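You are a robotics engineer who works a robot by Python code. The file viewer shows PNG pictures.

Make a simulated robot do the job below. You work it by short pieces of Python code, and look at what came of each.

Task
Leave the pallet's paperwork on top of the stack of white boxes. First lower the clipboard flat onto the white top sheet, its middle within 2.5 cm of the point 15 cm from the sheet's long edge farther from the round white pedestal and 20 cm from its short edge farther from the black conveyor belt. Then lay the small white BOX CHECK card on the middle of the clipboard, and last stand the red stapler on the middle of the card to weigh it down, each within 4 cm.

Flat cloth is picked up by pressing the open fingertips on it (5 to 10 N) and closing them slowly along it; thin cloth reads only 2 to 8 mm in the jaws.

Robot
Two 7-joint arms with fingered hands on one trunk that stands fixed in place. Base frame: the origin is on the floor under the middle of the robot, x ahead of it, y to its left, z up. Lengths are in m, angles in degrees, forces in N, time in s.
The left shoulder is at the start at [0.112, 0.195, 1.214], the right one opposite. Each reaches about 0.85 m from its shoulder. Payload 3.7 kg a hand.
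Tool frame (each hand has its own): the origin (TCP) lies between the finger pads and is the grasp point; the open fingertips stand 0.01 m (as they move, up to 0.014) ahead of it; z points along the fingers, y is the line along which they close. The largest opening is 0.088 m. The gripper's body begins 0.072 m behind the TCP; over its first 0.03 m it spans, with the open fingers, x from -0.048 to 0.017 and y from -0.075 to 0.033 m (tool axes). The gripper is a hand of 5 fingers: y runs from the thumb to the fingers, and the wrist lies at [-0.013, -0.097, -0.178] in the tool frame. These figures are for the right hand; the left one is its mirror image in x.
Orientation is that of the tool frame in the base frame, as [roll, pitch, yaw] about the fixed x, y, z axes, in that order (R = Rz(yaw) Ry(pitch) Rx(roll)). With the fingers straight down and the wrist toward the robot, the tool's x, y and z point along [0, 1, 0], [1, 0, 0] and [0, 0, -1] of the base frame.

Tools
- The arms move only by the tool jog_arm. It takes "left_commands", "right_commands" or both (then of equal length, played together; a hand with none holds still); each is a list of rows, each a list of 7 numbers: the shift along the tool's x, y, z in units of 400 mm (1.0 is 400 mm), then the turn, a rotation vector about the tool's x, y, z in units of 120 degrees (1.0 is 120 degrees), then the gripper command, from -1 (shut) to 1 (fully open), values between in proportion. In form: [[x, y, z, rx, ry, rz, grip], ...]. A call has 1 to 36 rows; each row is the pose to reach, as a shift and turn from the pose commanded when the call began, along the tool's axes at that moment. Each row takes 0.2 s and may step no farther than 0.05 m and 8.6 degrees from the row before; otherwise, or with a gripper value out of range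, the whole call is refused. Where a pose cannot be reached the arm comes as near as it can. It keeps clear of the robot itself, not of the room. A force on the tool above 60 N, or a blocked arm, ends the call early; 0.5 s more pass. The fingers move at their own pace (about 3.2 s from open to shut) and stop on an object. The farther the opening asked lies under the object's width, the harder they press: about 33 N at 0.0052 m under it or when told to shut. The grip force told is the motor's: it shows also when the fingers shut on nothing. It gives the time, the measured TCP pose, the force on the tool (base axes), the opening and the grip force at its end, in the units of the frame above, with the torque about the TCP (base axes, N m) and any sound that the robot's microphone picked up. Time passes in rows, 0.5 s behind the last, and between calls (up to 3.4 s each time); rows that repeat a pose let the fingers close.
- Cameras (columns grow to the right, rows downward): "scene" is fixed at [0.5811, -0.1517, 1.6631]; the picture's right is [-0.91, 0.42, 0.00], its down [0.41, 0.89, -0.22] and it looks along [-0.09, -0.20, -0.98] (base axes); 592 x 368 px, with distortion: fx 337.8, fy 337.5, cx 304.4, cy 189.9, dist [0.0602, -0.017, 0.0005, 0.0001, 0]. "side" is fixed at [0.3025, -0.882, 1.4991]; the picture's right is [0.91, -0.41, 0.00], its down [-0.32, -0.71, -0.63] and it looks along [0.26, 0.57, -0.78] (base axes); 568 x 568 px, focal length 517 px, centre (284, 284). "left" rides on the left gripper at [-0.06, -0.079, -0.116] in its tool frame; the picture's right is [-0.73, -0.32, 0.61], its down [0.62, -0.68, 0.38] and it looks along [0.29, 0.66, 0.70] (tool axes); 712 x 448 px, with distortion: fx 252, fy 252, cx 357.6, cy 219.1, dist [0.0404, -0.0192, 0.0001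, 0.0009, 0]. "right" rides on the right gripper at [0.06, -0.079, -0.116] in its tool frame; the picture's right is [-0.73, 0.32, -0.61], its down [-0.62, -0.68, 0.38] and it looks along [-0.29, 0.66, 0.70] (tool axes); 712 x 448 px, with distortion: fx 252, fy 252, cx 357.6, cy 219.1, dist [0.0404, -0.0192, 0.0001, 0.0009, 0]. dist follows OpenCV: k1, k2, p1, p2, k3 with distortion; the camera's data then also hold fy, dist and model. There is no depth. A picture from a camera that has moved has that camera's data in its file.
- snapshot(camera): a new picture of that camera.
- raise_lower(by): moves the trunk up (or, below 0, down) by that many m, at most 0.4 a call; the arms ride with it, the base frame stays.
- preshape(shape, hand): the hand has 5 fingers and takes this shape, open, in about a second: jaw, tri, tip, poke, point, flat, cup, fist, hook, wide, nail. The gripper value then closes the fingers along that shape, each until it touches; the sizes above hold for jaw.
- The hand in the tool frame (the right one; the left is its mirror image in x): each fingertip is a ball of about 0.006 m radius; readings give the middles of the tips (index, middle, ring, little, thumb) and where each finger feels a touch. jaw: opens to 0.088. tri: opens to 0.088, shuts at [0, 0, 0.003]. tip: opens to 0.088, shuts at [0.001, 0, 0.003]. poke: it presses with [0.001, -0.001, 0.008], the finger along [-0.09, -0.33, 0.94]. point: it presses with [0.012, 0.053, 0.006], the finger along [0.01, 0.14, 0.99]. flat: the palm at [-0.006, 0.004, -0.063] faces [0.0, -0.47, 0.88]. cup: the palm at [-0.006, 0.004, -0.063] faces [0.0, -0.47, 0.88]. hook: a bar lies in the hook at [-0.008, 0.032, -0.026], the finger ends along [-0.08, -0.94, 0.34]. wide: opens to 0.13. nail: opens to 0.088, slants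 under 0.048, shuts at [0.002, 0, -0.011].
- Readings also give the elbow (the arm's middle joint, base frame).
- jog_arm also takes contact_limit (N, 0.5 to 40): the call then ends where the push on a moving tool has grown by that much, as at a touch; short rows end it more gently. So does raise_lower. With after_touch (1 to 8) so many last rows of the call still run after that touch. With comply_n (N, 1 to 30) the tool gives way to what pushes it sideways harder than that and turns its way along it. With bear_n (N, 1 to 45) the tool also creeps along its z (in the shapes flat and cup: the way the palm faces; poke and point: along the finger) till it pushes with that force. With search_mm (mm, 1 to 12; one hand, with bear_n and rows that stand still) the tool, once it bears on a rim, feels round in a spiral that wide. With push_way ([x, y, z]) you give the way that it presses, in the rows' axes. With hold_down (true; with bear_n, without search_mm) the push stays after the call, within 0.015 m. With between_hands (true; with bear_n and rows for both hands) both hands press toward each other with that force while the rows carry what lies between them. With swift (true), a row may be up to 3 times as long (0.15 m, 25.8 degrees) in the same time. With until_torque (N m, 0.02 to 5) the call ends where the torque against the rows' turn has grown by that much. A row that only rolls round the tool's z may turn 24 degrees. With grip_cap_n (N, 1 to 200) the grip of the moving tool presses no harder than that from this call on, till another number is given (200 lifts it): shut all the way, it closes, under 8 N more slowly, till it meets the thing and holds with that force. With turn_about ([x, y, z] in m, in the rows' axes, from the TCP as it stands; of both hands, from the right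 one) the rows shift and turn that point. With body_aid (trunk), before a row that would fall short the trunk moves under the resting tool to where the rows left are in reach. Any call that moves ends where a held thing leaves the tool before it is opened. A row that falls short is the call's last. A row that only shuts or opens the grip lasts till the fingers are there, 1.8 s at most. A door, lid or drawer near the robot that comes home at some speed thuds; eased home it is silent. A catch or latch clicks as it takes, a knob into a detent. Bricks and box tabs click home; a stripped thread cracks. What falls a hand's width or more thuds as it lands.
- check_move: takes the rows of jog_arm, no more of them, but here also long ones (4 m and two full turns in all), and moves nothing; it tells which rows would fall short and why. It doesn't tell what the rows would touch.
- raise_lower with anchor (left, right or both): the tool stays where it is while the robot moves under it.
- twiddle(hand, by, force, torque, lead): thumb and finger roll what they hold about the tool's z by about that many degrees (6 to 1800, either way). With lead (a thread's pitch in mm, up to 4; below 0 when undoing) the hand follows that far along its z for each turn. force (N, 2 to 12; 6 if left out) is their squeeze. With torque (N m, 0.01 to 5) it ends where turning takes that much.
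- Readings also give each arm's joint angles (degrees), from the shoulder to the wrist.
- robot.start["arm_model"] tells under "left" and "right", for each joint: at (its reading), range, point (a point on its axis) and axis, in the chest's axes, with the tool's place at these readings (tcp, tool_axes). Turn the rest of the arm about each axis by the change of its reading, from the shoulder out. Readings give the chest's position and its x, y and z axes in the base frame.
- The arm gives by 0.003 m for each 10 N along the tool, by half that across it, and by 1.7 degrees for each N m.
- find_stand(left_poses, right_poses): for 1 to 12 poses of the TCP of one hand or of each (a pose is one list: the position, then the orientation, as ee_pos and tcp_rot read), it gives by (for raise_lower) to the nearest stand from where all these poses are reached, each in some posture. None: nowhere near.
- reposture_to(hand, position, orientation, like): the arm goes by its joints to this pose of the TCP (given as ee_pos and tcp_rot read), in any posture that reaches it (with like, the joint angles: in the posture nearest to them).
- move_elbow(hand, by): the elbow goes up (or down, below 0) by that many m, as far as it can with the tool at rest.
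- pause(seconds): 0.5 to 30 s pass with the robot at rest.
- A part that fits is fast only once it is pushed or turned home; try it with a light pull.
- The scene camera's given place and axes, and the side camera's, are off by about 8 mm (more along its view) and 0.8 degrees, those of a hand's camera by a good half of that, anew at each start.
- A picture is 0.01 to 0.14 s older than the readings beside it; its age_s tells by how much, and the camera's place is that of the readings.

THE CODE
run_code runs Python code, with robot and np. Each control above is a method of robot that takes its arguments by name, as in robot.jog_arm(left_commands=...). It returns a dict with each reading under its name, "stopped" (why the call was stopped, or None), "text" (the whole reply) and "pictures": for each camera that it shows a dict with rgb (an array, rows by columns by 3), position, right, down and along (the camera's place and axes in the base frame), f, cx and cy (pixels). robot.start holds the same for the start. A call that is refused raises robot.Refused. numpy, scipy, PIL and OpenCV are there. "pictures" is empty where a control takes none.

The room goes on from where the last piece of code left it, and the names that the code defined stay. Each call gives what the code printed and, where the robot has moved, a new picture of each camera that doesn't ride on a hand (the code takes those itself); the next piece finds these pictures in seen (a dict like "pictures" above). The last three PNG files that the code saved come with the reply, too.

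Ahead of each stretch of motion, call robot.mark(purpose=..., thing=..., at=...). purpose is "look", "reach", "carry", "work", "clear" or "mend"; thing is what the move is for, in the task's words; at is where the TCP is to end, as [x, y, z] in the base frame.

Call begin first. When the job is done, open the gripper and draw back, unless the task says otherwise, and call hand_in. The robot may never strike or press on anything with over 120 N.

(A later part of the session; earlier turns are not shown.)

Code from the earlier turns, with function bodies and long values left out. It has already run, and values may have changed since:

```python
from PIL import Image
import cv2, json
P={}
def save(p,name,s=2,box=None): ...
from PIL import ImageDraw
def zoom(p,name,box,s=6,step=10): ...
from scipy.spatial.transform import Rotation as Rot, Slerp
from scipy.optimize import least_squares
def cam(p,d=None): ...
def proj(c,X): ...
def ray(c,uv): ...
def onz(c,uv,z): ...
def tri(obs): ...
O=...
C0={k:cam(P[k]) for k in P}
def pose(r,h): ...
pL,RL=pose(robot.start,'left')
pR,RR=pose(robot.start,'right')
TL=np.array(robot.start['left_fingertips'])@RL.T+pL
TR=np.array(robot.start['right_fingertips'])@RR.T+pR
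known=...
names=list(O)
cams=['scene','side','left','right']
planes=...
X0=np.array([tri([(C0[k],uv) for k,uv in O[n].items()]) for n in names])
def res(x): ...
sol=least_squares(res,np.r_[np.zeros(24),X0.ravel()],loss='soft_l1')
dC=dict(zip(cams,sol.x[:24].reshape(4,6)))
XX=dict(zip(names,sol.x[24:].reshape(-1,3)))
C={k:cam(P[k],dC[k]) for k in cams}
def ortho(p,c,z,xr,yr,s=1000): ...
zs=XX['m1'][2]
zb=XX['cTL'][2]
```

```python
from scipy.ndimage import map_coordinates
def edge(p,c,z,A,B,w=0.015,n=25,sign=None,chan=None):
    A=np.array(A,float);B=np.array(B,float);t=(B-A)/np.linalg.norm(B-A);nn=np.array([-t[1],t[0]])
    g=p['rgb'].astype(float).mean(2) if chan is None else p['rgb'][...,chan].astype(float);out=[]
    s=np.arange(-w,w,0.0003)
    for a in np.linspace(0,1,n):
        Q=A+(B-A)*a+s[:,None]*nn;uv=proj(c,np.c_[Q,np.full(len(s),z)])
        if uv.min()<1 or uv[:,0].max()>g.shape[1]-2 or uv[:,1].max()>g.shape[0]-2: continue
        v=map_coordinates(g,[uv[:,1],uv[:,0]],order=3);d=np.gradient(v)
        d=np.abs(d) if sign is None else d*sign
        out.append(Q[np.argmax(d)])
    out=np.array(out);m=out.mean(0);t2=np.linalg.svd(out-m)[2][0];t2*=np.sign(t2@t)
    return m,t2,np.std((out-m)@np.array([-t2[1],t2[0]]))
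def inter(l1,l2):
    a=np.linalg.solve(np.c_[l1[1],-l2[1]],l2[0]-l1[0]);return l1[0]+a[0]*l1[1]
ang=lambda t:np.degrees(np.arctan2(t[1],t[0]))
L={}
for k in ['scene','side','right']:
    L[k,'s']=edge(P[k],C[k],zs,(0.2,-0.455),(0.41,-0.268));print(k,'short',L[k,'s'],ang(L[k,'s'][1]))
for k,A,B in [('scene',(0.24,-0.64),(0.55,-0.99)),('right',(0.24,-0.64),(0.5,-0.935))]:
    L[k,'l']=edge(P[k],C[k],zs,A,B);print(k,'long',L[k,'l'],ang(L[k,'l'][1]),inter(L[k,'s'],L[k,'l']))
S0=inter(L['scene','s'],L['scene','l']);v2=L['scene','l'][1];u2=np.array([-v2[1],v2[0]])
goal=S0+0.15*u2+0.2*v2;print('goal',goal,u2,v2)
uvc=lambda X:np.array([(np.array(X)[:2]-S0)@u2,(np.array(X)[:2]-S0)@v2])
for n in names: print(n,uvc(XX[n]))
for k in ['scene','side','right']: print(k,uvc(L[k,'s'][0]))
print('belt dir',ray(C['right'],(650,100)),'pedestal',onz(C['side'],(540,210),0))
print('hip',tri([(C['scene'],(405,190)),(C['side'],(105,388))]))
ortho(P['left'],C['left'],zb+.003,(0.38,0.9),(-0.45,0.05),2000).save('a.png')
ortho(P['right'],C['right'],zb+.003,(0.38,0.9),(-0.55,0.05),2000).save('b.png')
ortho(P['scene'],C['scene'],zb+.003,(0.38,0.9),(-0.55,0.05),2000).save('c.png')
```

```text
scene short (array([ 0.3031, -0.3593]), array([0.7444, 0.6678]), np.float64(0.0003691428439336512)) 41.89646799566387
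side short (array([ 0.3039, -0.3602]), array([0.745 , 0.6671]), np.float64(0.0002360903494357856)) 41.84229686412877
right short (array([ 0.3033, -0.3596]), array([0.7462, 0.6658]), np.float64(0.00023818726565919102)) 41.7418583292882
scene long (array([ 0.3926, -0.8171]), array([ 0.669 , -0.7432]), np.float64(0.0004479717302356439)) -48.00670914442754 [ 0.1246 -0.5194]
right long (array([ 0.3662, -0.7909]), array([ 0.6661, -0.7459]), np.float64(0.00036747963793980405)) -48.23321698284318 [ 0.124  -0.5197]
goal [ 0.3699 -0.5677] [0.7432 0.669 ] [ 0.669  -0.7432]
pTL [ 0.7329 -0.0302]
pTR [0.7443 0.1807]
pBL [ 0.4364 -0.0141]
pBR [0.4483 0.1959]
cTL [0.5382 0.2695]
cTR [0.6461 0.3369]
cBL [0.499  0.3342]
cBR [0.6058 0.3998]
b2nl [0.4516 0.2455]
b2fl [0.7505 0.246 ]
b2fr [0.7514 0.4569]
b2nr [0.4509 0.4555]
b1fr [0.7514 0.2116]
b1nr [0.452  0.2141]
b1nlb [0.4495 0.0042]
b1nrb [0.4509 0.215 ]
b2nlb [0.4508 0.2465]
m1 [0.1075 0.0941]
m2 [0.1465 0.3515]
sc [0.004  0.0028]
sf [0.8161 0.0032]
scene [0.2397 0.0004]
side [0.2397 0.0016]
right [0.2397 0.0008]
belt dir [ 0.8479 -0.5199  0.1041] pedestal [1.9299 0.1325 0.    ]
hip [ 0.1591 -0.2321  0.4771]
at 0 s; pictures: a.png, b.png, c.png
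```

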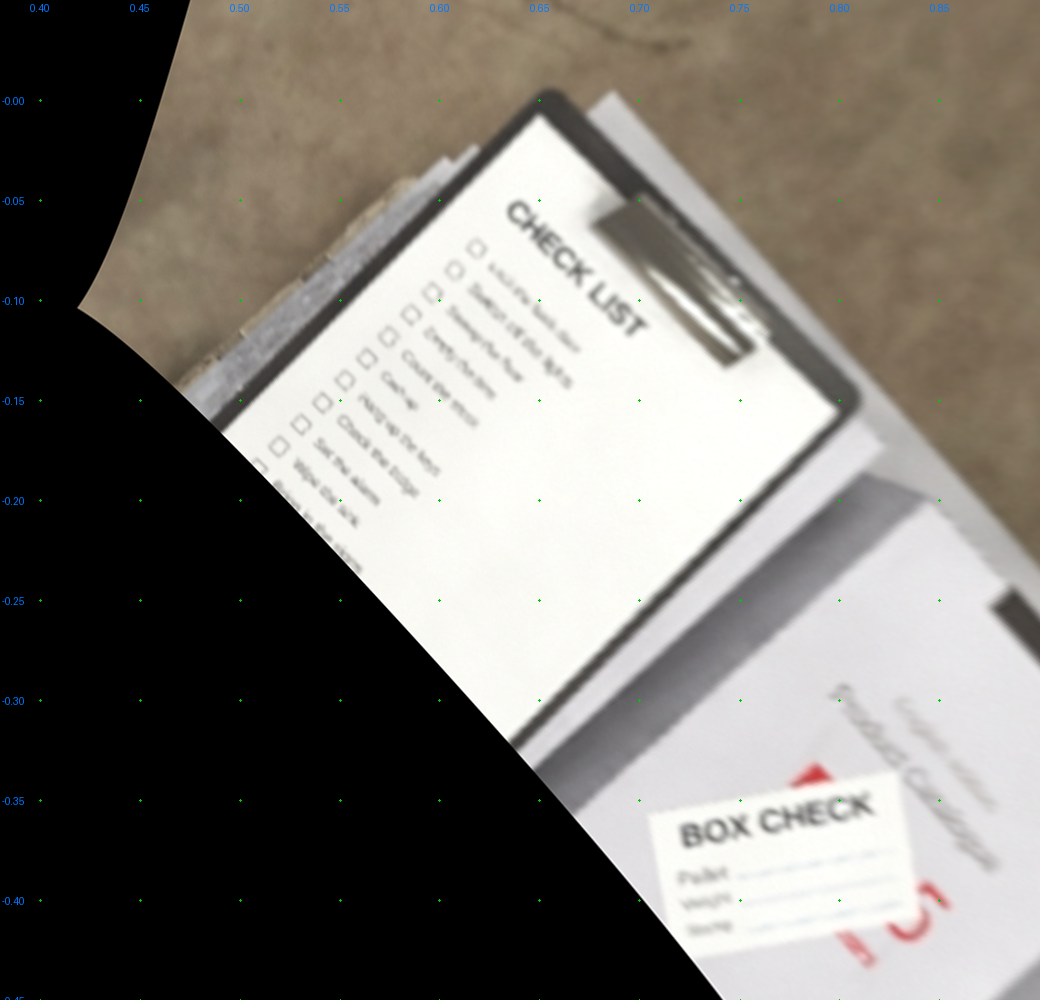

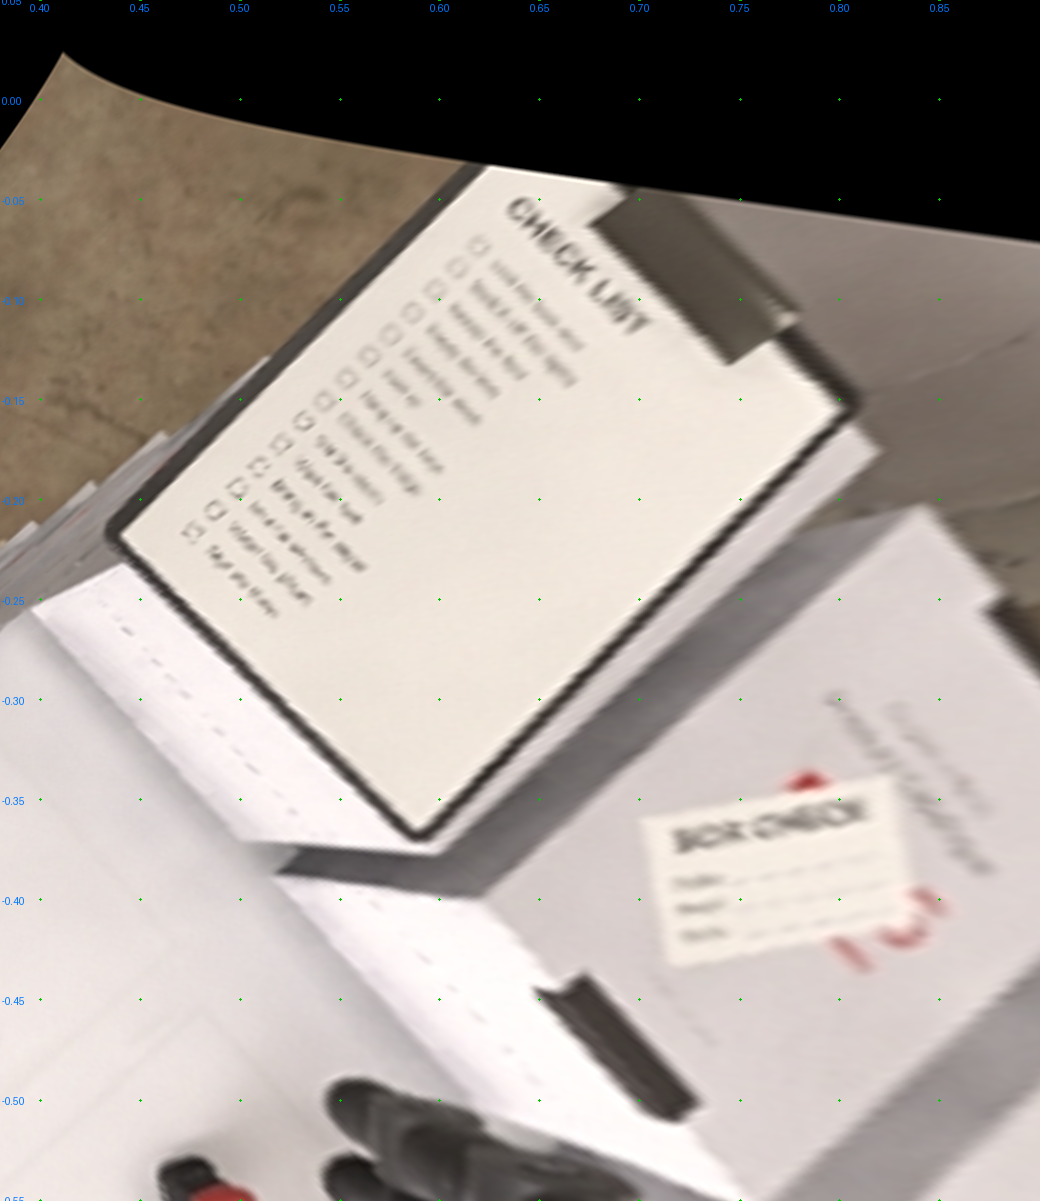

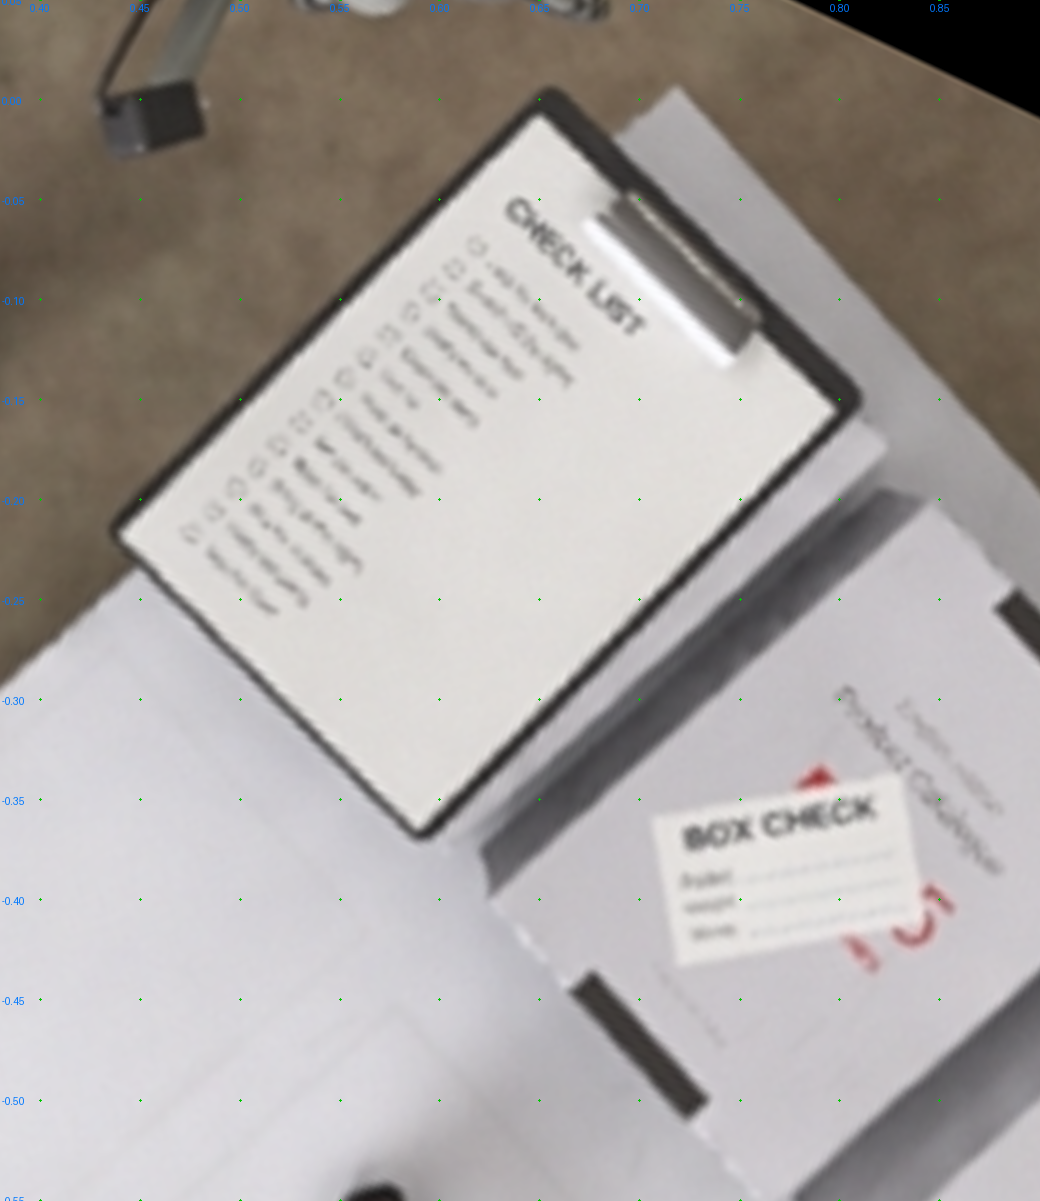

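```python
AM=robot.start['arm_model']
def chest(r): return np.array(r['chest position']),np.array(r['chest axes']).T
def fk(q,h='right',ch=None):
    m=AM[h];R=np.eye(3);t=np.zeros(3);pts=[]
    for i in range(7):
        a=np.array(m['axis'][i]);a=a/np.linalg.norm(a);p=np.array(m['point'][i]);pts.append(R@p+t)
        Ri=Rot.from_rotvec(a*np.radians(q[i]-m['at'][i])).as_matrix()
        t=R@(p-Ri@p)+t;R=R@Ri
    cp,cR=ch
    return cp+cR@(R@np.array(m['tcp'])+t),cR@R@np.array(m['tool_axes']).T,np.array(pts)@cR.T+cp
ch0=chest(robot.start)
print(fk(AM['right']['at'],ch=ch0))
def ik(p,R,q0,ch,h='right',w=0.00002):
    rg=np.array(AM[h]['range'])
    def f(q):
        pp,RR_,_=fk(q,h,ch);return np.r_[pp-p,0.2*Rot.from_matrix(RR_@R.T).as_rotvec(),w*(q-q0)]
    s=least_squares(f,np.clip(q0,rg[:,0]+3.1,rg[:,1]-3.1),bounds=(rg[:,0]+3,rg[:,1]-3),x_scale=50)
    return s.x,np.linalg.norm(s.fun[:6])
def Rrev(head,pitch):  # thumb on top at pitch 0
    h,p=np.radians([head,pitch]);f=np.array([np.cos(h),np.sin(h),0]);up=np.array([0,0,1.])
    z=f*np.cos(p)-up*np.sin(p);y=-up*np.cos(p)-f*np.sin(p);return np.c_[np.cross(y,z),y,z]
def Rnat(head,pitch):
    return Rrev(head,pitch)@np.diag([-1,-1,1.])
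eul=lambda R:Rot.from_matrix(R).as_euler('xyz',degrees=True).tolist()
U=np.r_[u2,0];V=np.r_[v2,0];Z=np.array([0,0,1.])
W=lambda u,v,z:np.r_[S0+u*u2+v*v2,z]
poses={'grasp':(W(.605,-.0135,.716),Rrev(-48,0)),'set':(W(.165,-.0135,.603),Rrev(-48,0)),'set-15':(W(.165,-.0135,.603),Rrev(-48,-15)),
'push':(W(.165,.083,.61),Rrev(-48,70)),'drag':(np.array([.78,-.385,.72]),Rrev(10,55)),'dragnat':(np.array([.78,-.385,.72]),Rnat(10,80)),
'cpinch':(W(.43,.31,.715),Rrev(15,0)),'cpinch2':(W(.43,.31,.715),Rrev(35,0)),'cplace':(np.array([.34,-.55,.66]),Rrev(-30,30)),'stap':(np.array([.578,-.665,.625]),Rnat(13,90))}
for n,(p,R) in poses.items():
    r=robot.find_stand(right_poses=[list(p)+eul(R)]);print(n,p,r['text'])
```

```text
(array([ 0.2822, -0.4112,  0.9332]), array([[-0.0011,  1.    ,  0.0003],
       [ 1.    ,  0.0012,  0.0004],
       [ 0.0004,  0.0003, -1.    ]]), array([[ 0.1122, -0.1257,  1.2145],
       [ 0.1122, -0.1957,  1.2145],
       [ 0.077 , -0.2753,  1.2634],
       [ 0.0087, -0.4791,  1.358 ],
       [ 0.0684, -0.4811,  1.2743],
       [ 0.1853, -0.424 ,  1.1109],
       [ 0.2184, -0.4239,  1.067 ]]))
grasp [ 0.5652 -0.1046  0.716 ] by: -0.1
set [ 0.2382 -0.399   0.603 ] by: 0.0
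set-15 [ 0.2382 -0.399   0.603 ] by: -0.1
push [ 0.3028 -0.4707  0.61  ] by: -0.1
drag [ 0.78  -0.385  0.72 ] by: None
dragnat [ 0.78  -0.385  0.72 ] by: -0.1
cpinch [ 0.6516 -0.4621  0.715 ] by: -0.1
cpinch2 [ 0.6516 -0.4621  0.715 ] by: -0.1
cplace [ 0.34 -0.55  0.66] by: 0.0
stap [ 0.578 -0.665  0.625] by: None
at 0 s; pictures: scene, side
```

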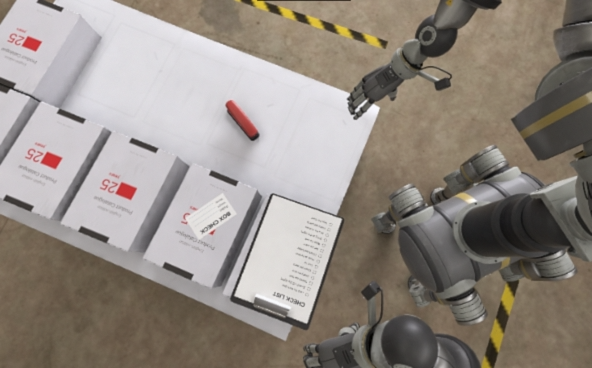

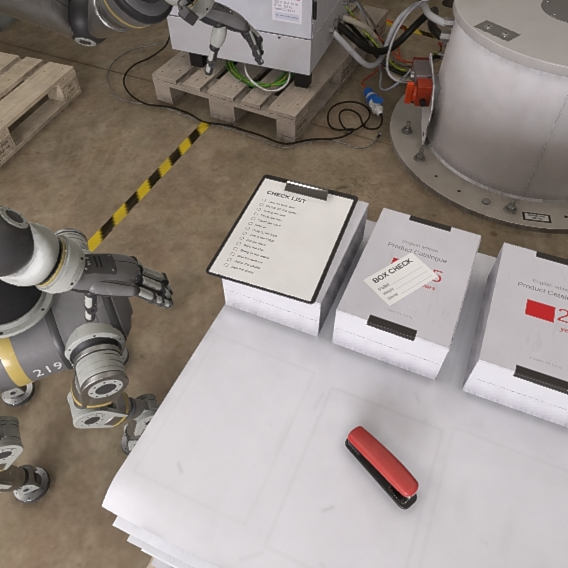

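```python
import time
def fs(p,R):
    r=robot.find_stand(right_poses=[list(map(float,p))+eul(R)]);return r.get('by',r['text'])
wr=np.array([-0.013,-0.097,-0.178])
t0=time.time()
for pitch in [80,70,60,50]:
    p=np.array([.578,-.665,.625]);R=Rnat(13,pitch);print('stap',pitch,fs(p,R),p+R@wr)
for tilt in [10,20,30,45]:
    p=np.array([.578,-.665,.625]);R=Rnat(13,90)@Rot.from_euler('y',-tilt,degrees=True).as_matrix();print('stap tilt',tilt,fs(p,R),p+R@wr)
for pitch in [45,40,35]:
    p=np.array([.76,-.385,.72]);R=Rrev(0,pitch);print('drag',pitch,fs(p,R),p+R@wr)
for x in [.6,.65,.7,.73]:
    p=np.array([x,-.385,.72]);R=Rrev(0,55);print('drag x',x,fs(p,R),p+R@wr)
print(time.time()-t0)
q0=np.array(AM['right']['at'])
rng=np.random.default_rng(0)
for n in ['grasp','set','cplace']:
    for i in range(6):
        q,e=ik(*poses[n],rng.uniform(*np.array(AM['right']['range']).T),ch0)
        if e<.002: print(n,np.round(q),fk(q,ch=ch0)[2][3])
```

```text
stap 80 None [ 0.4577 -0.7061  0.7835]
stap 70 None [ 0.4328 -0.7119  0.7591]
stap 60 None [ 0.4124 -0.7166  0.7307]
stap 50 None [ 0.397  -0.7201  0.699 ]
stap tilt 10 None [ 0.4794 -0.6692  0.8026]
stap tilt 20 -0.1 [ 0.4725 -0.6394  0.7967]
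stap tilt 30 -0.1 [ 0.466  -0.6111  0.7857]
stap tilt 45 -0.1 [ 0.4572 -0.5731  0.7601]
drag 45 -0.1 [ 0.7027 -0.372   0.9145]
drag 40 -0.1 [ 0.686  -0.372   0.9087]
drag 35 -0.1 [ 0.6698 -0.372   0.9016]
drag x 0.6 -0.1 [ 0.5774 -0.372   0.9214]
drag x 0.65 -0.1 [ 0.6274 -0.372   0.9214]
drag x 0.7 -0.1 [ 0.6774 -0.372   0.9214]
drag x 0.73 -0.1 [ 0.7074 -0.372   0.9214]
1.732198715209961
grasp [  79.   -7. -144.   63.   50.  -79.  -26.] [ 0.4044 -0.1367  1.0637]
grasp [ 20. -20. -13.  63. -73. -65. -92.] [ 0.1851 -0.0756  0.9113]
grasp [ 20. -20. -13.  63. -73. -65. -92.] [ 0.1852 -0.0756  0.9113]
grasp [ 20. -20. -13.  63. -73. -65. -92.] [ 0.1851 -0.0756  0.9113]
set [  2.  45. -71.  83. -39. -77. -32.] [ 0.0774 -0.4124  0.9625]
set [ 13.  47. -89.  83. -32. -81. -26.] [ 0.1169 -0.4172  0.9644]
set [167. 141. 134.  83. -51. -67. -43.] [ 0.0158 -0.386   0.9574]
cplace [ -15.   69.  -28.   89. -158.   26.   77.] [ 0.0773 -0.5016  1.0847]
cplace [  74.   16.  144.   89.  152.   57. -117.] [ 0.3805 -0.3027  1.0466]
cplace [ -19.   64.  -18.   89.   27.  -28. -114.] [ 0.0576 -0.492   1.0701]
at 0 s; pictures: scene, side
```

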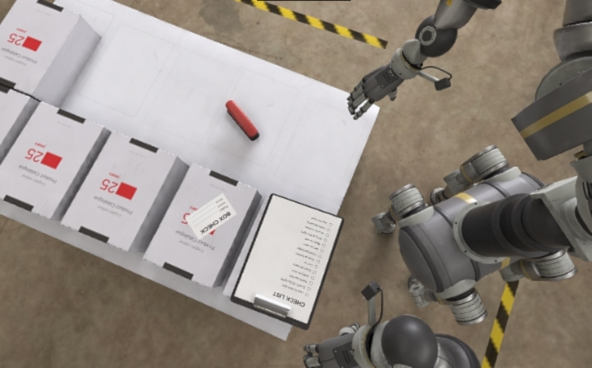

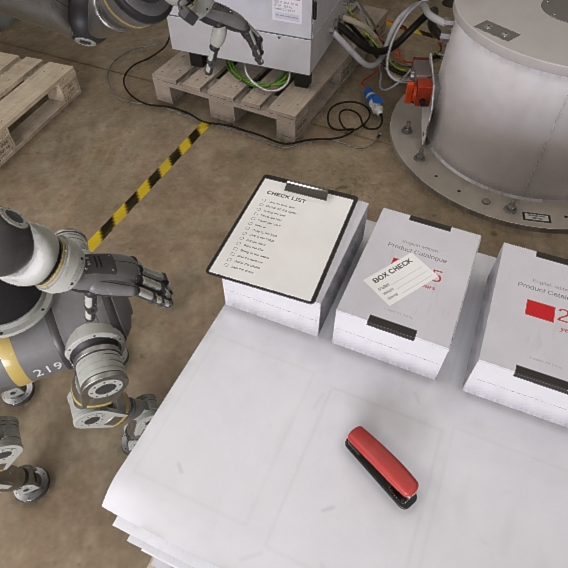

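```python
def Raxis(d):
    d=d/np.linalg.norm(d);R0=Rnat(0,90);a=R0@np.array([0,.602,.798])
    ax=np.cross(a,d);return Rot.from_rotvec(ax/np.linalg.norm(ax)*np.arccos(a@d/np.linalg.norm(a))).as_matrix()@R0
c0=np.array([.2,-.196,1.1]);B=[]
for d in [(1,0,-.3),(1,-.5,-.5),(.5,-.7,-.5),(0.3,-.4,-1),(0,-1,-.5),(-.3,-.5,-1),(.7,0,-.7)]:
    d=np.array(d,float);d/=np.linalg.norm(d);R=Raxis(d);out=[]
    for s in np.arange(.5,.8,.015):
        out.append((round(float(s),3),fs(c0+s*d-R@wr,R)))
    prev=0;print(d,[o for i,o in enumerate(out) if i==0 or o[1]!=out[i-1][1]])
```

```text
[ 0.9578  0.     -0.2873] [(0.5, -0.1), (0.605, None)]
[ 0.8165 -0.4082 -0.4082] [(0.5, -0.1), (0.605, None)]
[ 0.5025 -0.7035 -0.5025] [(0.5, -0.1), (0.605, None)]
[ 0.2683 -0.3578 -0.8944] [(0.5, -0.1), (0.605, None)]
[ 0.     -0.8944 -0.4472] [(0.5, -0.1), (0.62, None)]
[-0.2592 -0.4319 -0.8639] [(0.5, -0.1), (0.605, None)]
[ 0.7071  0.     -0.7071] [(0.5, -0.1), (0.605, None)]
at 0 s; pictures: scene, side
```

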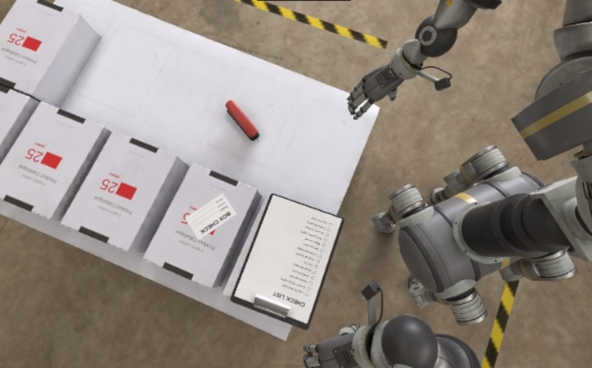

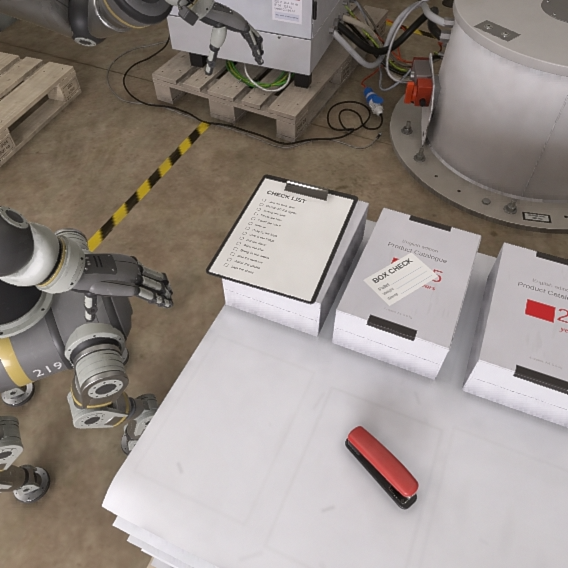

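```python
from scipy.interpolate import CubicSpline, PchipInterpolator
from scipy.spatial.transform import RotationSpline
last=robot.start
CMD={'right':pose(last,'right'),'left':pose(last,'left')};GR={'right':1.,'left':1.}
G=lambda w:float(np.clip(w/0.088*2-1,-1,1))
def row(p,R,g,h='right'):
    p0,R0=CMD[h]
    return [float(a) for a in np.r_[R0.T@(p-p0)/0.4,np.degrees(Rot.from_matrix(R0.T@R).as_rotvec())/120,g]]
def path(wps,h='right',dl=0.045,da=8.0,ease=True,nmin=1):
    wps=[(*CMD[h],GR[h])]+list(wps)
    Ps=np.array([w[0] for w in wps]);Rs=Rot.from_matrix(np.array([w[1] for w in wps]));gs=[w[2] for w in wps]
    seg=np.maximum(np.maximum(np.linalg.norm(np.diff(Ps,axis=0),axis=1)/dl,np.degrees((Rs[:-1].inv()*Rs[1:]).magnitude())/da),1e-3)
    t=np.r_[0,np.cumsum(seg)];fp=PchipInterpolator(t,Ps);fr=Slerp(t,Rs)
    tt=np.linspace(0,t[-1],600);pp=fp(tt);rr=fr(np.clip(tt,0,t[-1]))
    c=np.r_[0,np.cumsum(np.maximum(np.linalg.norm(np.diff(pp,axis=0),axis=1)/dl,np.degrees((rr[:-1].inv()*rr[1:]).magnitude())/da)+1e-9)]
    n=max(nmin,int(np.ceil(c[-1]+(1 if ease else 0))));st=np.ones(n)
    if ease and n>2: st[0]=st[-1]=.5
    s=np.cumsum(st)/st.sum()*c[-1];ts=np.clip(np.interp(s,c,tt),0,t[-1])
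    return [(fp(a),fr(a).as_matrix(),float(np.interp(a,t,gs))) for a in ts]
def show(r,h='right'):
    print('t',r.get('time_s'),'stopped',r['stopped'])
    for k in r:
        if k.startswith(h) or k in('chest position',) or 'sound' in k or 'heard' in k: print(' ',k,r[k])
def chk(seq,h='right'):
    r=robot.check_move(**{h+'_commands':[row(*s,h) for s in seq]});print(r['text']);return r
def go(seq,h='right',**kw):
    global last
    r=robot.jog_arm(**{h+'_commands':[row(*s,h) for s in seq]},**kw);last=r
    pm,Rm=pose(r,h);GR[h]=seq[-1][2]
    if r['stopped'] or 'bear_n' in kw or np.linalg.norm(pm-seq[-1][0])>.006: CMD[h]=(pm,Rm);print('CMD from reading; off',pm-seq[-1][0])
    else: CMD[h]=(np.array(seq[-1][0]),seq[-1][1])
    show(r,h);return r
for head in [-48,-38,-28]:
    R=Rrev(head,0);ug=.605-0.095*np.tan(np.radians(head+48));print(head)
    chk([(W(ug,-.07,.73),R,0),(W(ug,-.0135,.716),R,0),(W(ug,-.0135,.76),R,0),(W(ug-.44,-.0135,.76),R,0),(W(ug-.44,-.0135,.603),R,0),(W(ug-.44,-.05,.603),R,0),(W(.165,-.04,.63),Rrev(head,60),0),(W(.165,.083,.61),Rrev(head,60),0)])
```

```text
-48
right hand would fall short: row 1 (row 1: joint 4 at its end (1 is at the shoulder); short by 0.46 m and 143.0 degrees; another posture of the arm reaches the last pose; with body_aid the robot looks for a place from which the rows are in reach)
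right fingertips at the last pose, as now bent (base frame): [[0.269, -0.443, 0.583], [0.279, -0.434, 0.582], [0.289, -0.423, 0.585], [0.294, -0.41, 0.6], [0.33, -0.504, 0.634]]
-38
right hand would fall short: row 1, 2 (row 1: joint 4 at its end (1 is at the shoulder); short by 0.447 m and 150.0 degrees; another posture of the arm reaches the last pose; with body_aid the robot looks for a place from which the rows are in reach)
right fingertips at the last pose, as now bent (base frame): [[0.265, -0.449, 0.583], [0.273, -0.438, 0.582], [0.281, -0.426, 0.585], [0.284, -0.412, 0.6], [0.335, -0.498, 0.634]]
-28
right hand would fall short: row 1, 2 (row 1: joint 4 at its end (1 is at the shoulder); short by 0.431 m and 157.0 degrees; another posture of the arm reaches the last pose; with body_aid the robot looks for a place from which the rows are in reach)
right fingertips at the last pose, as now bent (base frame): [[0.262, -0.456, 0.583], [0.268, -0.443, 0.582], [0.273, -0.43, 0.585], [0.274, -0.416, 0.6], [0.339, -0.492, 0.634]]
at 0 s; pictures: scene, side
```

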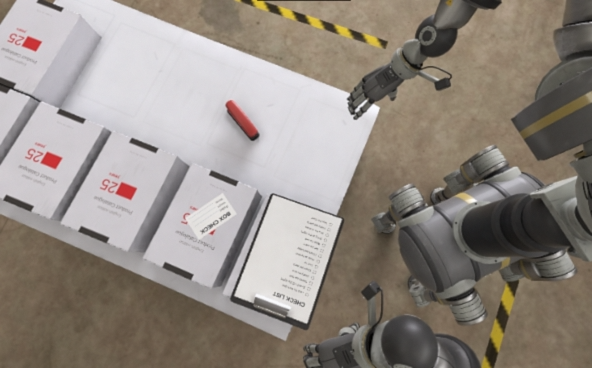

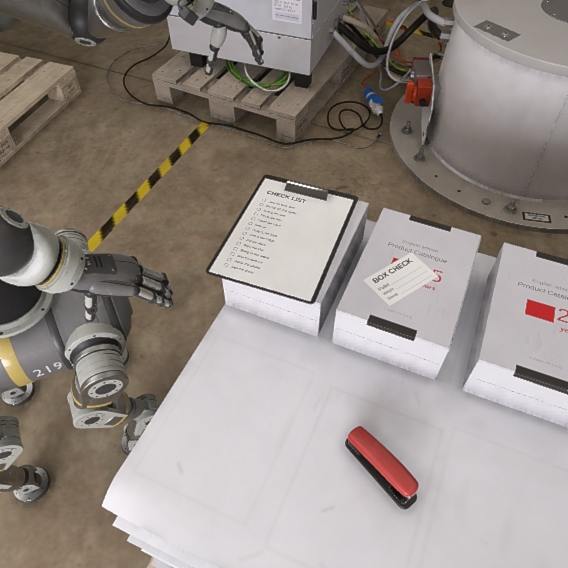

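```python
def wline(p0,R0,p1,R1,g0,g1,n=5,bow=np.zeros(3)):
    sl=Slerp([0,1],Rot.from_matrix([R0,R1]));w0=p0+R0@wr;w1=p1+R1@wr;out=[]
    for a in np.linspace(0,1,n+1)[1:]:
        R=sl(a).as_matrix();out.append((w0+(w1-w0)*a+bow*4*a*(1-a)-R@wr,R,g0+(g1-g0)*a))
    return out
for head in [-45,-38,-30]:
    R=Rrev(head,0);ug=.605-0.095*np.tan(np.radians(head+48));print(head)
    w=wline(*CMD['right'],W(ug-.02,-.075,.722),R,1,G(.04),6,bow=np.array([0,0,0.]))
    q=q0.copy()
    for s in w:
        q,e=ik(s[0],s[1],q,ch0);print(s[0],uvc(s[0]),s[0]+s[1]@wr,np.round(q),round(e,4),fk(q,ch=ch0)[2][3])
    chk(w+[(W(ug,-.0135,.716),R,0),(W(ug,-.0135,.76),R,0),(W(ug-.44,-.0135,.76),R,0),(W(ug-.44,-.0135,.603),R,0),(W(ug-.44,-.05,.603),R,0),(W(.165,-.04,.63),Rrev(head,60),0),(W(.165,.083,.61),Rrev(head,60),0)])
```

```text
-45
[ 0.2955 -0.3586  0.8744] [ 0.2346 -0.0052] [ 0.2207 -0.3428  1.0626] [ 35. 107. -78. 141.   8. -35.  64.] 0.0282 [ 0.0914 -0.5229  1.2788]
[ 0.316  -0.3137  0.8273] [ 0.2799 -0.0248] [ 0.2543 -0.2624  1.0139] [ 44.  80. -85. 141.  11. -72.  38.] 0.0156 [ 0.1589 -0.5189  1.144 ]
[ 0.3481 -0.2687  0.7916] [ 0.3338 -0.0368] [ 0.2879 -0.1819  0.9651] [ 49.  60. -92. 134.   9. -93.  19.] 0.0 [ 0.226  -0.4691  1.0597]
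[ 0.3919 -0.2173  0.7651] [ 0.4008 -0.0457] [ 0.3216 -0.1015  0.9164] [  54.   41.  -98.  119.   10. -103.    0.] 0.0 [ 0.2901 -0.3934  1.0122]
[ 0.4456 -0.1539  0.7435] [ 0.4831 -0.0569] [ 0.3552 -0.021   0.8677] [  59.   24. -105.  100.   13. -105.  -19.] 0.0 [ 0.3378 -0.303   0.9926]
[ 0.5055 -0.0756  0.722 ] [ 0.58  -0.075] [0.3888 0.0594 0.819 ] [  61.    5. -111.   75.   15. -100.  -40.] 0.0 [ 0.3566 -0.1982  0.9866]
right hand would fall short: row 1, 2, 3, 4, 5, 6 (row 1: joint 4 at its end (1 is at the shoulder); short by 0.067 m and 22.0 degrees; another posture of the arm reaches the last pose; with body_aid the robot looks for a place from which the rows are in reach)
right fingertips at the last pose, as now bent (base frame): [[0.268, -0.445, 0.583], [0.277, -0.435, 0.582], [0.286, -0.424, 0.585], [0.291, -0.41, 0.6], [0.331, -0.502, 0.634]]
-38
[ 0.2946 -0.3631  0.8757] [ 0.2309 -0.0025] [ 0.2166 -0.3467  1.0626] [ 35. 108. -80. 141.   4. -34.  66.] 0.0277 [ 0.0887 -0.5217  1.2839]
[ 0.3149 -0.3215  0.8297] [ 0.2738 -0.0198] [ 0.2462 -0.2701  1.0139] [ 43.  83. -86. 141.   7. -69.  37.] 0.0181 [ 0.1514 -0.5219  1.1536]
[ 0.3467 -0.2784  0.7948] [ 0.3263 -0.0305] [ 0.2758 -0.1935  0.9651] [ 47.  63. -93. 136.   4. -91.  17.] 0.0 [ 0.2148 -0.478   1.0681]
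[ 0.3897 -0.2272  0.7682] [ 0.3925 -0.0398] [ 0.3053 -0.1169  0.9164] [  53.   44.  -99.  122.    5. -101.   -3.] 0.0 [ 0.2778 -0.4077  1.0164]
[ 0.4411 -0.1631  0.7457] [ 0.4736 -0.0531] [ 0.3349 -0.0403  0.8677] [  58.   27. -106.  104.    7. -104.  -22.] 0.0 [ 0.3278 -0.3226  0.993 ]
[ 0.4968 -0.0835  0.722 ] [ 0.5682 -0.075 ] [0.3645 0.0363 0.819 ] [  60.   10. -113.   82.    9.  -99.  -43.] 0.0 [ 0.3528 -0.2245  0.9844]
right hand would fall short: row 1, 2, 3, 4, 5, 6 (row 1: joint 4 at its end (1 is at the shoulder); short by 0.063 m and 21.0 degrees; another posture of the arm reaches the last pose; with body_aid the robot looks for a place from which the rows are in reach)
right fingertips at the last pose, as now bent (base frame): [[0.265, -0.449, 0.583], [0.273, -0.438, 0.582], [0.281, -0.426, 0.585], [0.284, -0.412, 0.6], [0.335, -0.498, 0.634]]
-30
[ 0.294  -0.3685  0.8774] [0.2269 0.0012] [ 0.2123 -0.3515  1.0626] [ 36. 109. -82. 141.  -1. -33.  68.] 0.0266 [ 0.0845 -0.5203  1.2887]
[ 0.3144 -0.3307  0.8329] [ 0.2673 -0.0133] [ 0.2376 -0.2797  1.0139] [ 43.  85. -88. 141.   3. -66.  37.] 0.0196 [ 0.1422 -0.5249  1.1661]
[ 0.3462 -0.2895  0.7988] [ 0.3185 -0.0226] [ 0.2628 -0.208   0.9651] [ 46.  66. -93. 137.  -1. -87.  15.] 0.0 [ 0.2015 -0.488   1.0795]
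[ 0.3879 -0.2386  0.7722] [ 0.3836 -0.0325] [ 0.2881 -0.1362  0.9164] [  51.   48. -100.  125.   -2.  -97.   -7.] 0.0 [ 0.2623 -0.4248  1.0232]
[ 0.4362 -0.1735  0.7483] [ 0.463  -0.0486] [ 0.3134 -0.0644  0.8677] [  56.   32. -107.  109.   -1. -101.  -26.] 0.0 [ 0.3141 -0.3461  0.9948]
[ 0.4863 -0.0929  0.722 ] [ 0.5541 -0.075 ] [0.3386 0.0073 0.819 ] [  59.   15. -114.   89.    2.  -98.  -46.] 0.0 [ 0.3452 -0.2549  0.9825]
right hand would fall short: row 1, 2, 3, 4 (row 1: joint 4 at its end (1 is at the shoulder); short by 0.058 m and 22.0 degrees; another posture of the arm reaches the last pose; with body_aid the robot looks for a place from which the rows are in reach)
right fingertips at the last pose, as now bent (base frame): [[0.262, -0.455, 0.583], [0.269, -0.442, 0.582], [0.275, -0.429, 0.585], [0.276, -0.415, 0.6], [0.338, -0.493, 0.634]]
at 0 s; pictures: scene, side
```

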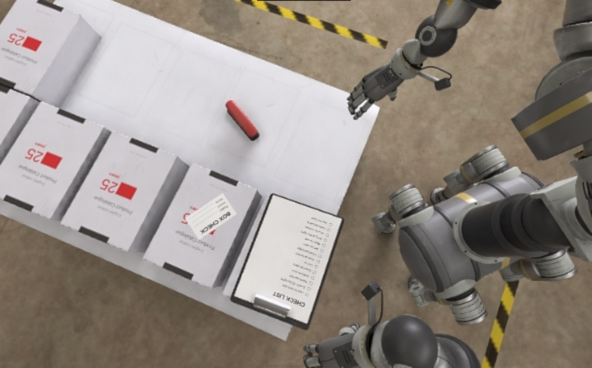

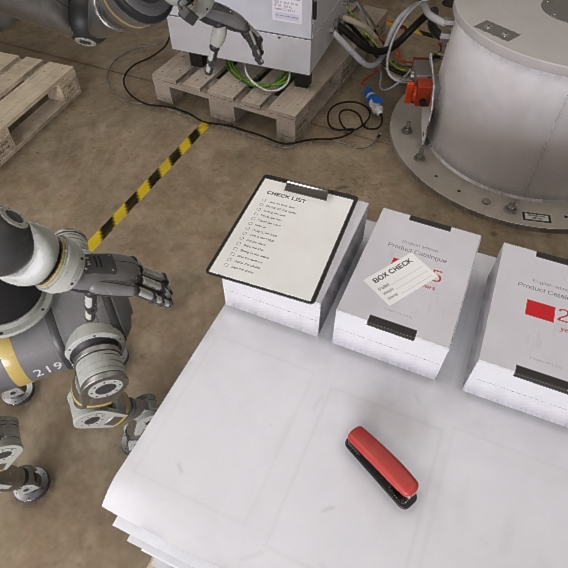

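```python
tipsO=np.array([[0.005,0.049,0.002],[-0.009,0.05,0.003],[-0.023,0.05,0],[-0.036,0.048,-0.016],[0,-0.05,0.001]])
for head in [-45,-38,-30]:
    R=Rrev(head,0);ug=.605-0.095*np.tan(np.radians(head+48));print(head)
    w=wline(*CMD['right'],W(ug-.02,-.07,.72),R,1,G(.04),8,bow=np.array([0.0,0.0,-0.06]))
    q=q0.copy()
    for s in w:
        q,e=ik(s[0],s[1],q,ch0);T=tipsO@s[1].T+s[0];print(s[0],uvc(s[0]),max(uvc(t)[1] for t in T).round(3),np.round(q),round(e,4))
    chk(w+[(W(ug,-.0135,.716),R,0),(W(ug,-.0135,.76),R,0),(W(ug-.44,-.0135,.76),R,0),(W(ug-.44,-.0135,.603),R,0),(W(ug-.44,-.05,.603),R,0),(W(.165,-.04,.63),Rrev(head,60),0),(W(.165,.083,.61),Rrev(head,60),0)])
```

```text
-45
[ 0.2923 -0.3711  0.8616] [0.2239 0.002 ] 0.055 [ 39. 107. -87. 141.  -2. -35.  76.] 0.0122
[ 0.3053 -0.3367  0.8038] [ 0.2565 -0.015 ] 0.028 [ 39.  88. -88. 140.   1. -60.  54.] 0.0
[ 0.3242 -0.3041  0.7604] [ 0.2924 -0.0265] 0.005 [ 42.  71. -91. 133.   3. -75.  37.] 0.0
[ 0.3498 -0.2706  0.7306] [ 0.3338 -0.0343] -0.015 [ 46.  56. -95. 123.   4. -86.  22.] 0.0
[ 0.382  -0.2334  0.7136] [ 0.3827 -0.0404] -0.03 [ 50.  43. -99. 113.   7. -93.   7.] 0.0
[ 0.4202 -0.1901  0.7075] [ 0.44  -0.047] -0.041 [  54.   30. -104.  101.    9.  -98.   -7.] 0.0
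[ 0.4631 -0.1391  0.7104] [ 0.506  -0.0562] -0.051 [  58.   18. -108.   88.   13. -100.  -23.] 0.0
[ 0.5089 -0.0793  0.72  ] [ 0.58 -0.07] -0.067 [  61.    5. -112.   74.   15.  -99.  -40.] 0.0
every row is in reach
right fingertips at the last pose, as now bent (base frame): [[0.268, -0.445, 0.583], [0.277, -0.435, 0.582], [0.286, -0.424, 0.585], [0.291, -0.41, 0.6], [0.331, -0.502, 0.634]]
-38
[ 0.2915 -0.3746  0.8626] [0.221 0.004] 0.056 [ 40. 108. -88. 141.  -5. -35.  77.] 0.0116
[ 0.3042 -0.343   0.8058] [ 0.2515 -0.011 ] 0.031 [ 39.  89. -89. 140.  -2. -58.  55.] 0.0
[ 0.323  -0.3125  0.763 ] [ 0.2859 -0.0211] 0.008 [ 42.  73. -92. 133.  -1. -73.  36.] 0.0
[ 0.3484 -0.2802  0.7338] [ 0.3263 -0.028 ] -0.012 [ 45.  58. -96. 124.  -0. -84.  20.] 0.0
[ 0.3801 -0.2434  0.7168] [ 0.3745 -0.0342] -0.026 [  49.   45. -100.  115.    1.  -92.    5.] 0.0
[ 0.4171 -0.1998  0.7102] [ 0.4312 -0.0419] -0.035 [  53.   33. -105.  104.    4.  -97.  -10.] 0.0
[ 0.4577 -0.1479  0.712 ] [ 0.4961 -0.0532] -0.048 [  57.   22. -109.   93.    7.  -99.  -26.] 0.0
[ 0.5001 -0.0872  0.72  ] [ 0.5682 -0.07  ] -0.067 [  61.   10. -113.   81.   10.  -99.  -42.] 0.0
every row is in reach
right fingertips at the last pose, as now bent (base frame): [[0.265, -0.449, 0.583], [0.273, -0.438, 0.582], [0.281, -0.426, 0.585], [0.284, -0.412, 0.6], [0.335, -0.498, 0.634]]
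-30
[ 0.2911 -0.3787  0.8638] [0.2178 0.0068] 0.058 [ 41. 109. -89. 141.  -8. -34.  78.] 0.0106
[ 0.3037 -0.3505  0.8082] [ 0.2461 -0.0058] 0.034 [ 39.  91. -90. 140.  -6. -57.  55.] 0.0
[ 0.3226 -0.3224  0.7665] [ 0.279 -0.014] 0.012 [ 41.  75. -93. 134.  -5. -71.  36.] 0.0
[ 0.3478 -0.2914  0.7378] [ 0.3185 -0.0201] -0.007 [ 44.  61. -97. 126.  -5. -81.  19.] 0.0
[ 0.3788 -0.2548  0.7209] [ 0.3659 -0.0266] -0.019 [  48.   49. -102.  117.   -5.  -89.    2.] 0.0
[ 0.4141 -0.2108  0.7137] [ 0.4216 -0.0357] -0.027 [  52.   37. -106.  108.   -3.  -94.  -13.] 0.0
[ 0.4517 -0.1581  0.7142] [ 0.4849 -0.0497] -0.043 [  56.   26. -111.   98.   -0.  -97.  -29.] 0.0
[ 0.4896 -0.0967  0.72  ] [ 0.5541 -0.07  ] -0.067 [  60.   15. -115.   89.    3.  -97.  -45.] 0.0
every row is in reach
right fingertips at the last pose, as now bent (base frame): [[0.262, -0.455, 0.583], [0.269, -0.442, 0.582], [0.275, -0.429, 0.585], [0.276, -0.415, 0.6], [0.338, -0.493, 0.634]]
at 0 s; pictures: scene, side
```

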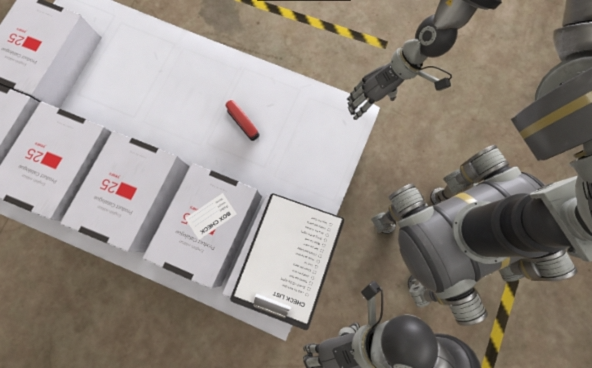

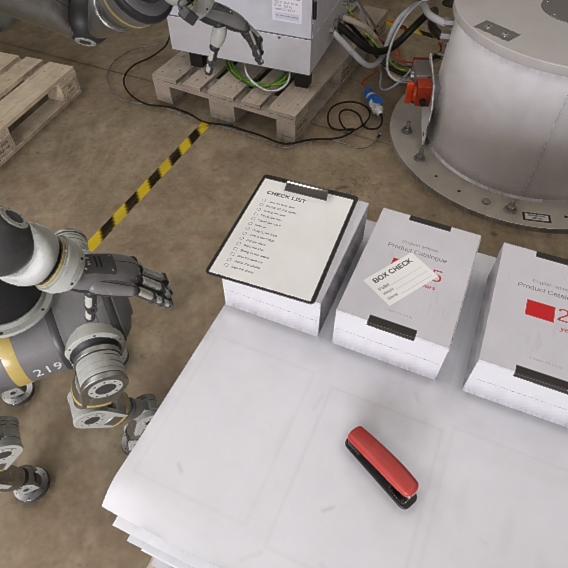

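```python
Rg=Rrev(-45,0);ug=.596
pre=W(ug-.003,-.062,.716)
w=wline(*CMD['right'],pre,Rg,1,G(.036),8,bow=np.array([0.0,0.0,-0.075])-0.025*V)
for s in w:
    T=tipsO@s[1].T+s[0];print(s[0],uvc(s[0]),max(uvc(t)[1] for t in T).round(3))
R15=Rrev(-45,-15)
r=chk(w+[(W(ug,-.0135,.716),Rg,0),(W(ug,-.0135,.76),R15,0),(W(ug-.44,-.0135,.76),R15,0),(W(ug-.44,-.0135,.603),R15,0),(W(ug-.44,-.05,.603),Rg,0)])
seq=path(w);print(len(seq));r2=chk(seq)
if 'every row' in r2['text']:
    robot.mark(purpose='reach',thing='clipboard',at=W(ug,-.0135,.716).tolist())
    r=go(seq);print(r['text'])
    pr=robot.snapshot(camera='right')['pictures']['right'];save(pr,'a.png',2)
    pl=robot.snapshot(camera='left')['pictures']['left'];save(pl,'b.png',2)
```

```text
[ 0.2869 -0.3626  0.8545] [ 0.2255 -0.008 ] 0.045
[ 0.2965 -0.322   0.7916] [ 0.2598 -0.0317] 0.012
[ 0.3141 -0.2857  0.7448] [ 0.2972 -0.0469] -0.015
[ 0.3405 -0.2506  0.7136] [ 0.3403 -0.0553] -0.036
[ 0.3757 -0.2143  0.697 ] [ 0.3908 -0.0588] -0.048
[ 0.4189 -0.1741  0.6932] [ 0.4497 -0.0597] -0.054
[ 0.4689 -0.1286  0.7003] [ 0.5174 -0.0601] -0.055
[ 0.5239 -0.0766  0.716 ] [ 0.593 -0.062] -0.059
right hand would fall short: row 1 (row 1: joint 4 at its end (1 is at the shoulder); short by 0.061 m and 12.0 degrees; another posture of the arm reaches the last pose; with body_aid the robot looks for a place from which the rows are in reach)
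right fingertips at the last pose, as now bent (base frame): [[0.203, -0.383, 0.554], [0.213, -0.374, 0.553], [0.221, -0.362, 0.553], [0.219, -0.341, 0.555], [0.206, -0.379, 0.653]]
20
right hand would fall short: row 2, 3, 4 (row 2: joint 4 at its end (1 is at the shoulder); short by 0.029 m and 6.0 degrees; another posture of the arm reaches the last pose; with body_aid the robot looks for a place from which the rows are in reach)
right fingertips at the last pose, as now bent (base frame): [[0.52, -0.082, 0.667], [0.53, -0.073, 0.666], [0.538, -0.061, 0.666], [0.536, -0.04, 0.668], [0.522, -0.078, 0.766]]
at 0 s; pictures: scene, side
```

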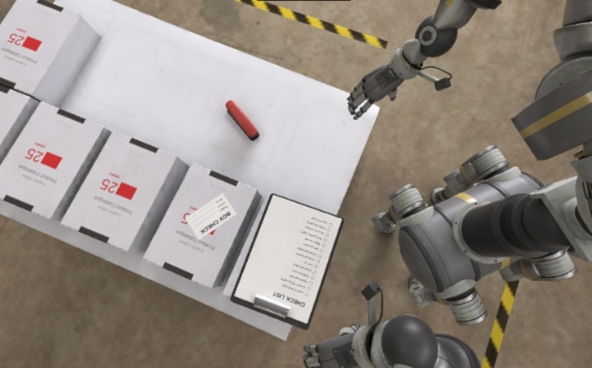

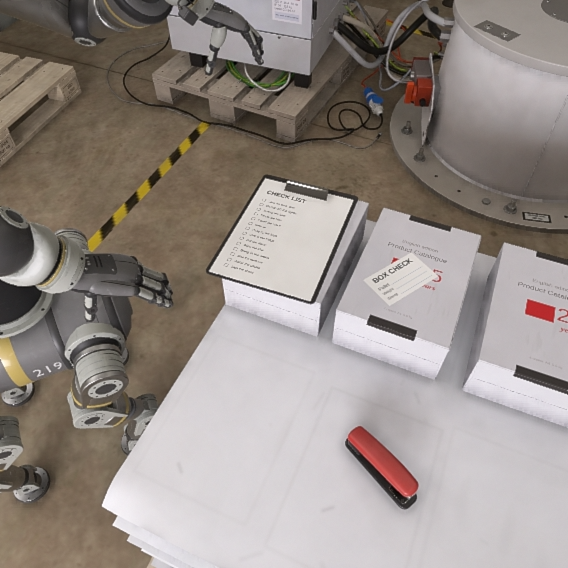

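```python
off=[np.array([.006,-.022,-.010]),np.array([.006,-.016,-.004]),np.array([.002,-.005,0])]+[np.zeros(3)]*5
w2=[(s[0]+o,s[1],s[2]) for s,o in zip(w,off)]
sh=np.array([.1122,-.1957,1.2145])
seq=path(w2);print(len(seq),[round(float(np.linalg.norm(s[0]+s[1]@wr-sh)),3) for s in seq]);r2=chk(seq)
if 'every row' in r2['text']:
    robot.mark(purpose='reach',thing='clipboard',at=W(ug,-.0135,.716).tolist())
    r=go(seq);print(r['text'])
    pr=robot.snapshot(camera='right')['pictures']['right'];save(pr,'a.png',2)
    pl=robot.snapshot(camera='left')['pictures']['left'];save(pl,'b.png',2)
```

```text
20 [0.264, 0.271, 0.278, 0.282, 0.287, 0.297, 0.311, 0.328, 0.348, 0.369, 0.391, 0.413, 0.433, 0.454, 0.475, 0.494, 0.513, 0.532, 0.55, 0.559]
every row is in reach
right fingertips at the last pose, as now bent (base frame): [[0.52, -0.082, 0.667], [0.53, -0.073, 0.666], [0.538, -0.061, 0.666], [0.536, -0.04, 0.668], [0.522, -0.078, 0.766]]
t 4.5 stopped None
  right_ee_pos [0.5235, -0.0781, 0.716]
  right_tcp_rot [-90.1, -0.2, -135.1]
  right_wrist_force [0.2, -0.2, -0.6]
  right_torque [0.01, 0.01, -0.01]
  right_opening 0.0358
  right_grip_force 0.0
  right_shape jaw
  right_fingertips [[0.0053, 0.0239, 0.0029], [-0.0093, 0.024, 0.0032], [-0.0229, 0.024, 0.0004], [-0.0366, 0.0275, -0.0101], [-0.0001, -0.0242, 0.0022]]
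  right_joint angles [58.9, 5.1, -107.3, 70.0, 11.8, -97.4, -44.4]
  right_elbow [0.349, -0.1947, 0.9801]
  right joints allow a turn about the tool's z of [140.0, -50.0]
  chest position [0.0925, -0.0008, 1.2187]
time_s: 4.5
left_ee_pos: [0.5974, -0.0067, 1.0003]
left_tcp_rot: [180.0, 0.1, 90.0]
left_wrist_force: [-0.3, 0.5, -0.1]
left_torque: [-0.01, 0.03, 0.0]
left_opening: 0.0876
left_grip_force: 0.0
left_shape: jaw
left_fingertips: [[-0.0048, 0.0489, 0.0017], [0.0092, 0.0499, 0.003], [0.0229, 0.0501, -0.0003], [0.036, 0.048, -0.0163], [0.0005, -0.0506, 0.0007]]
left_joint angles: [63.0, 12.3, -49.6, 105.9, 19.2, -105.1, 53.3]
left_elbow: [0.3794, 0.2426, 1.0225]
right_ee_pos: [0.5235, -0.0781, 0.716]
right_tcp_rot: [-90.1, -0.2, -135.1]
right_wrist_force: [0.2, -0.2, -0.6]
right_torque: [0.01, 0.01, -0.01]
right_opening: 0.0358
right_grip_force: 0.0
right_shape: jaw
right_fingertips: [[0.0053, 0.0239, 0.0029], [-0.0093, 0.024, 0.0032], [-0.0229, 0.024, 0.0004], [-0.0366, 0.0275, -0.0101], [-0.0001, -0.0242, 0.0022]]
right_joint angles: [58.9, 5.1, -107.3, 70.0, 11.8, -97.4, -44.4]
right_elbow: [0.349, -0.1947, 0.9801]
right joints allow a turn about the tool's z of: [140.0, -50.0]
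trunk travel left (down, up): [-0.234, 0.182]
chest position: [0.0925, -0.0008, 1.2187]
chest axes: [[0.9784, 0.0001, -0.2067], [-0.0001, 1.0, 0.0001], [0.2067, -0.0001, 0.9784]]
at 4 s; pictures: scene, side, a.png, b.png
```

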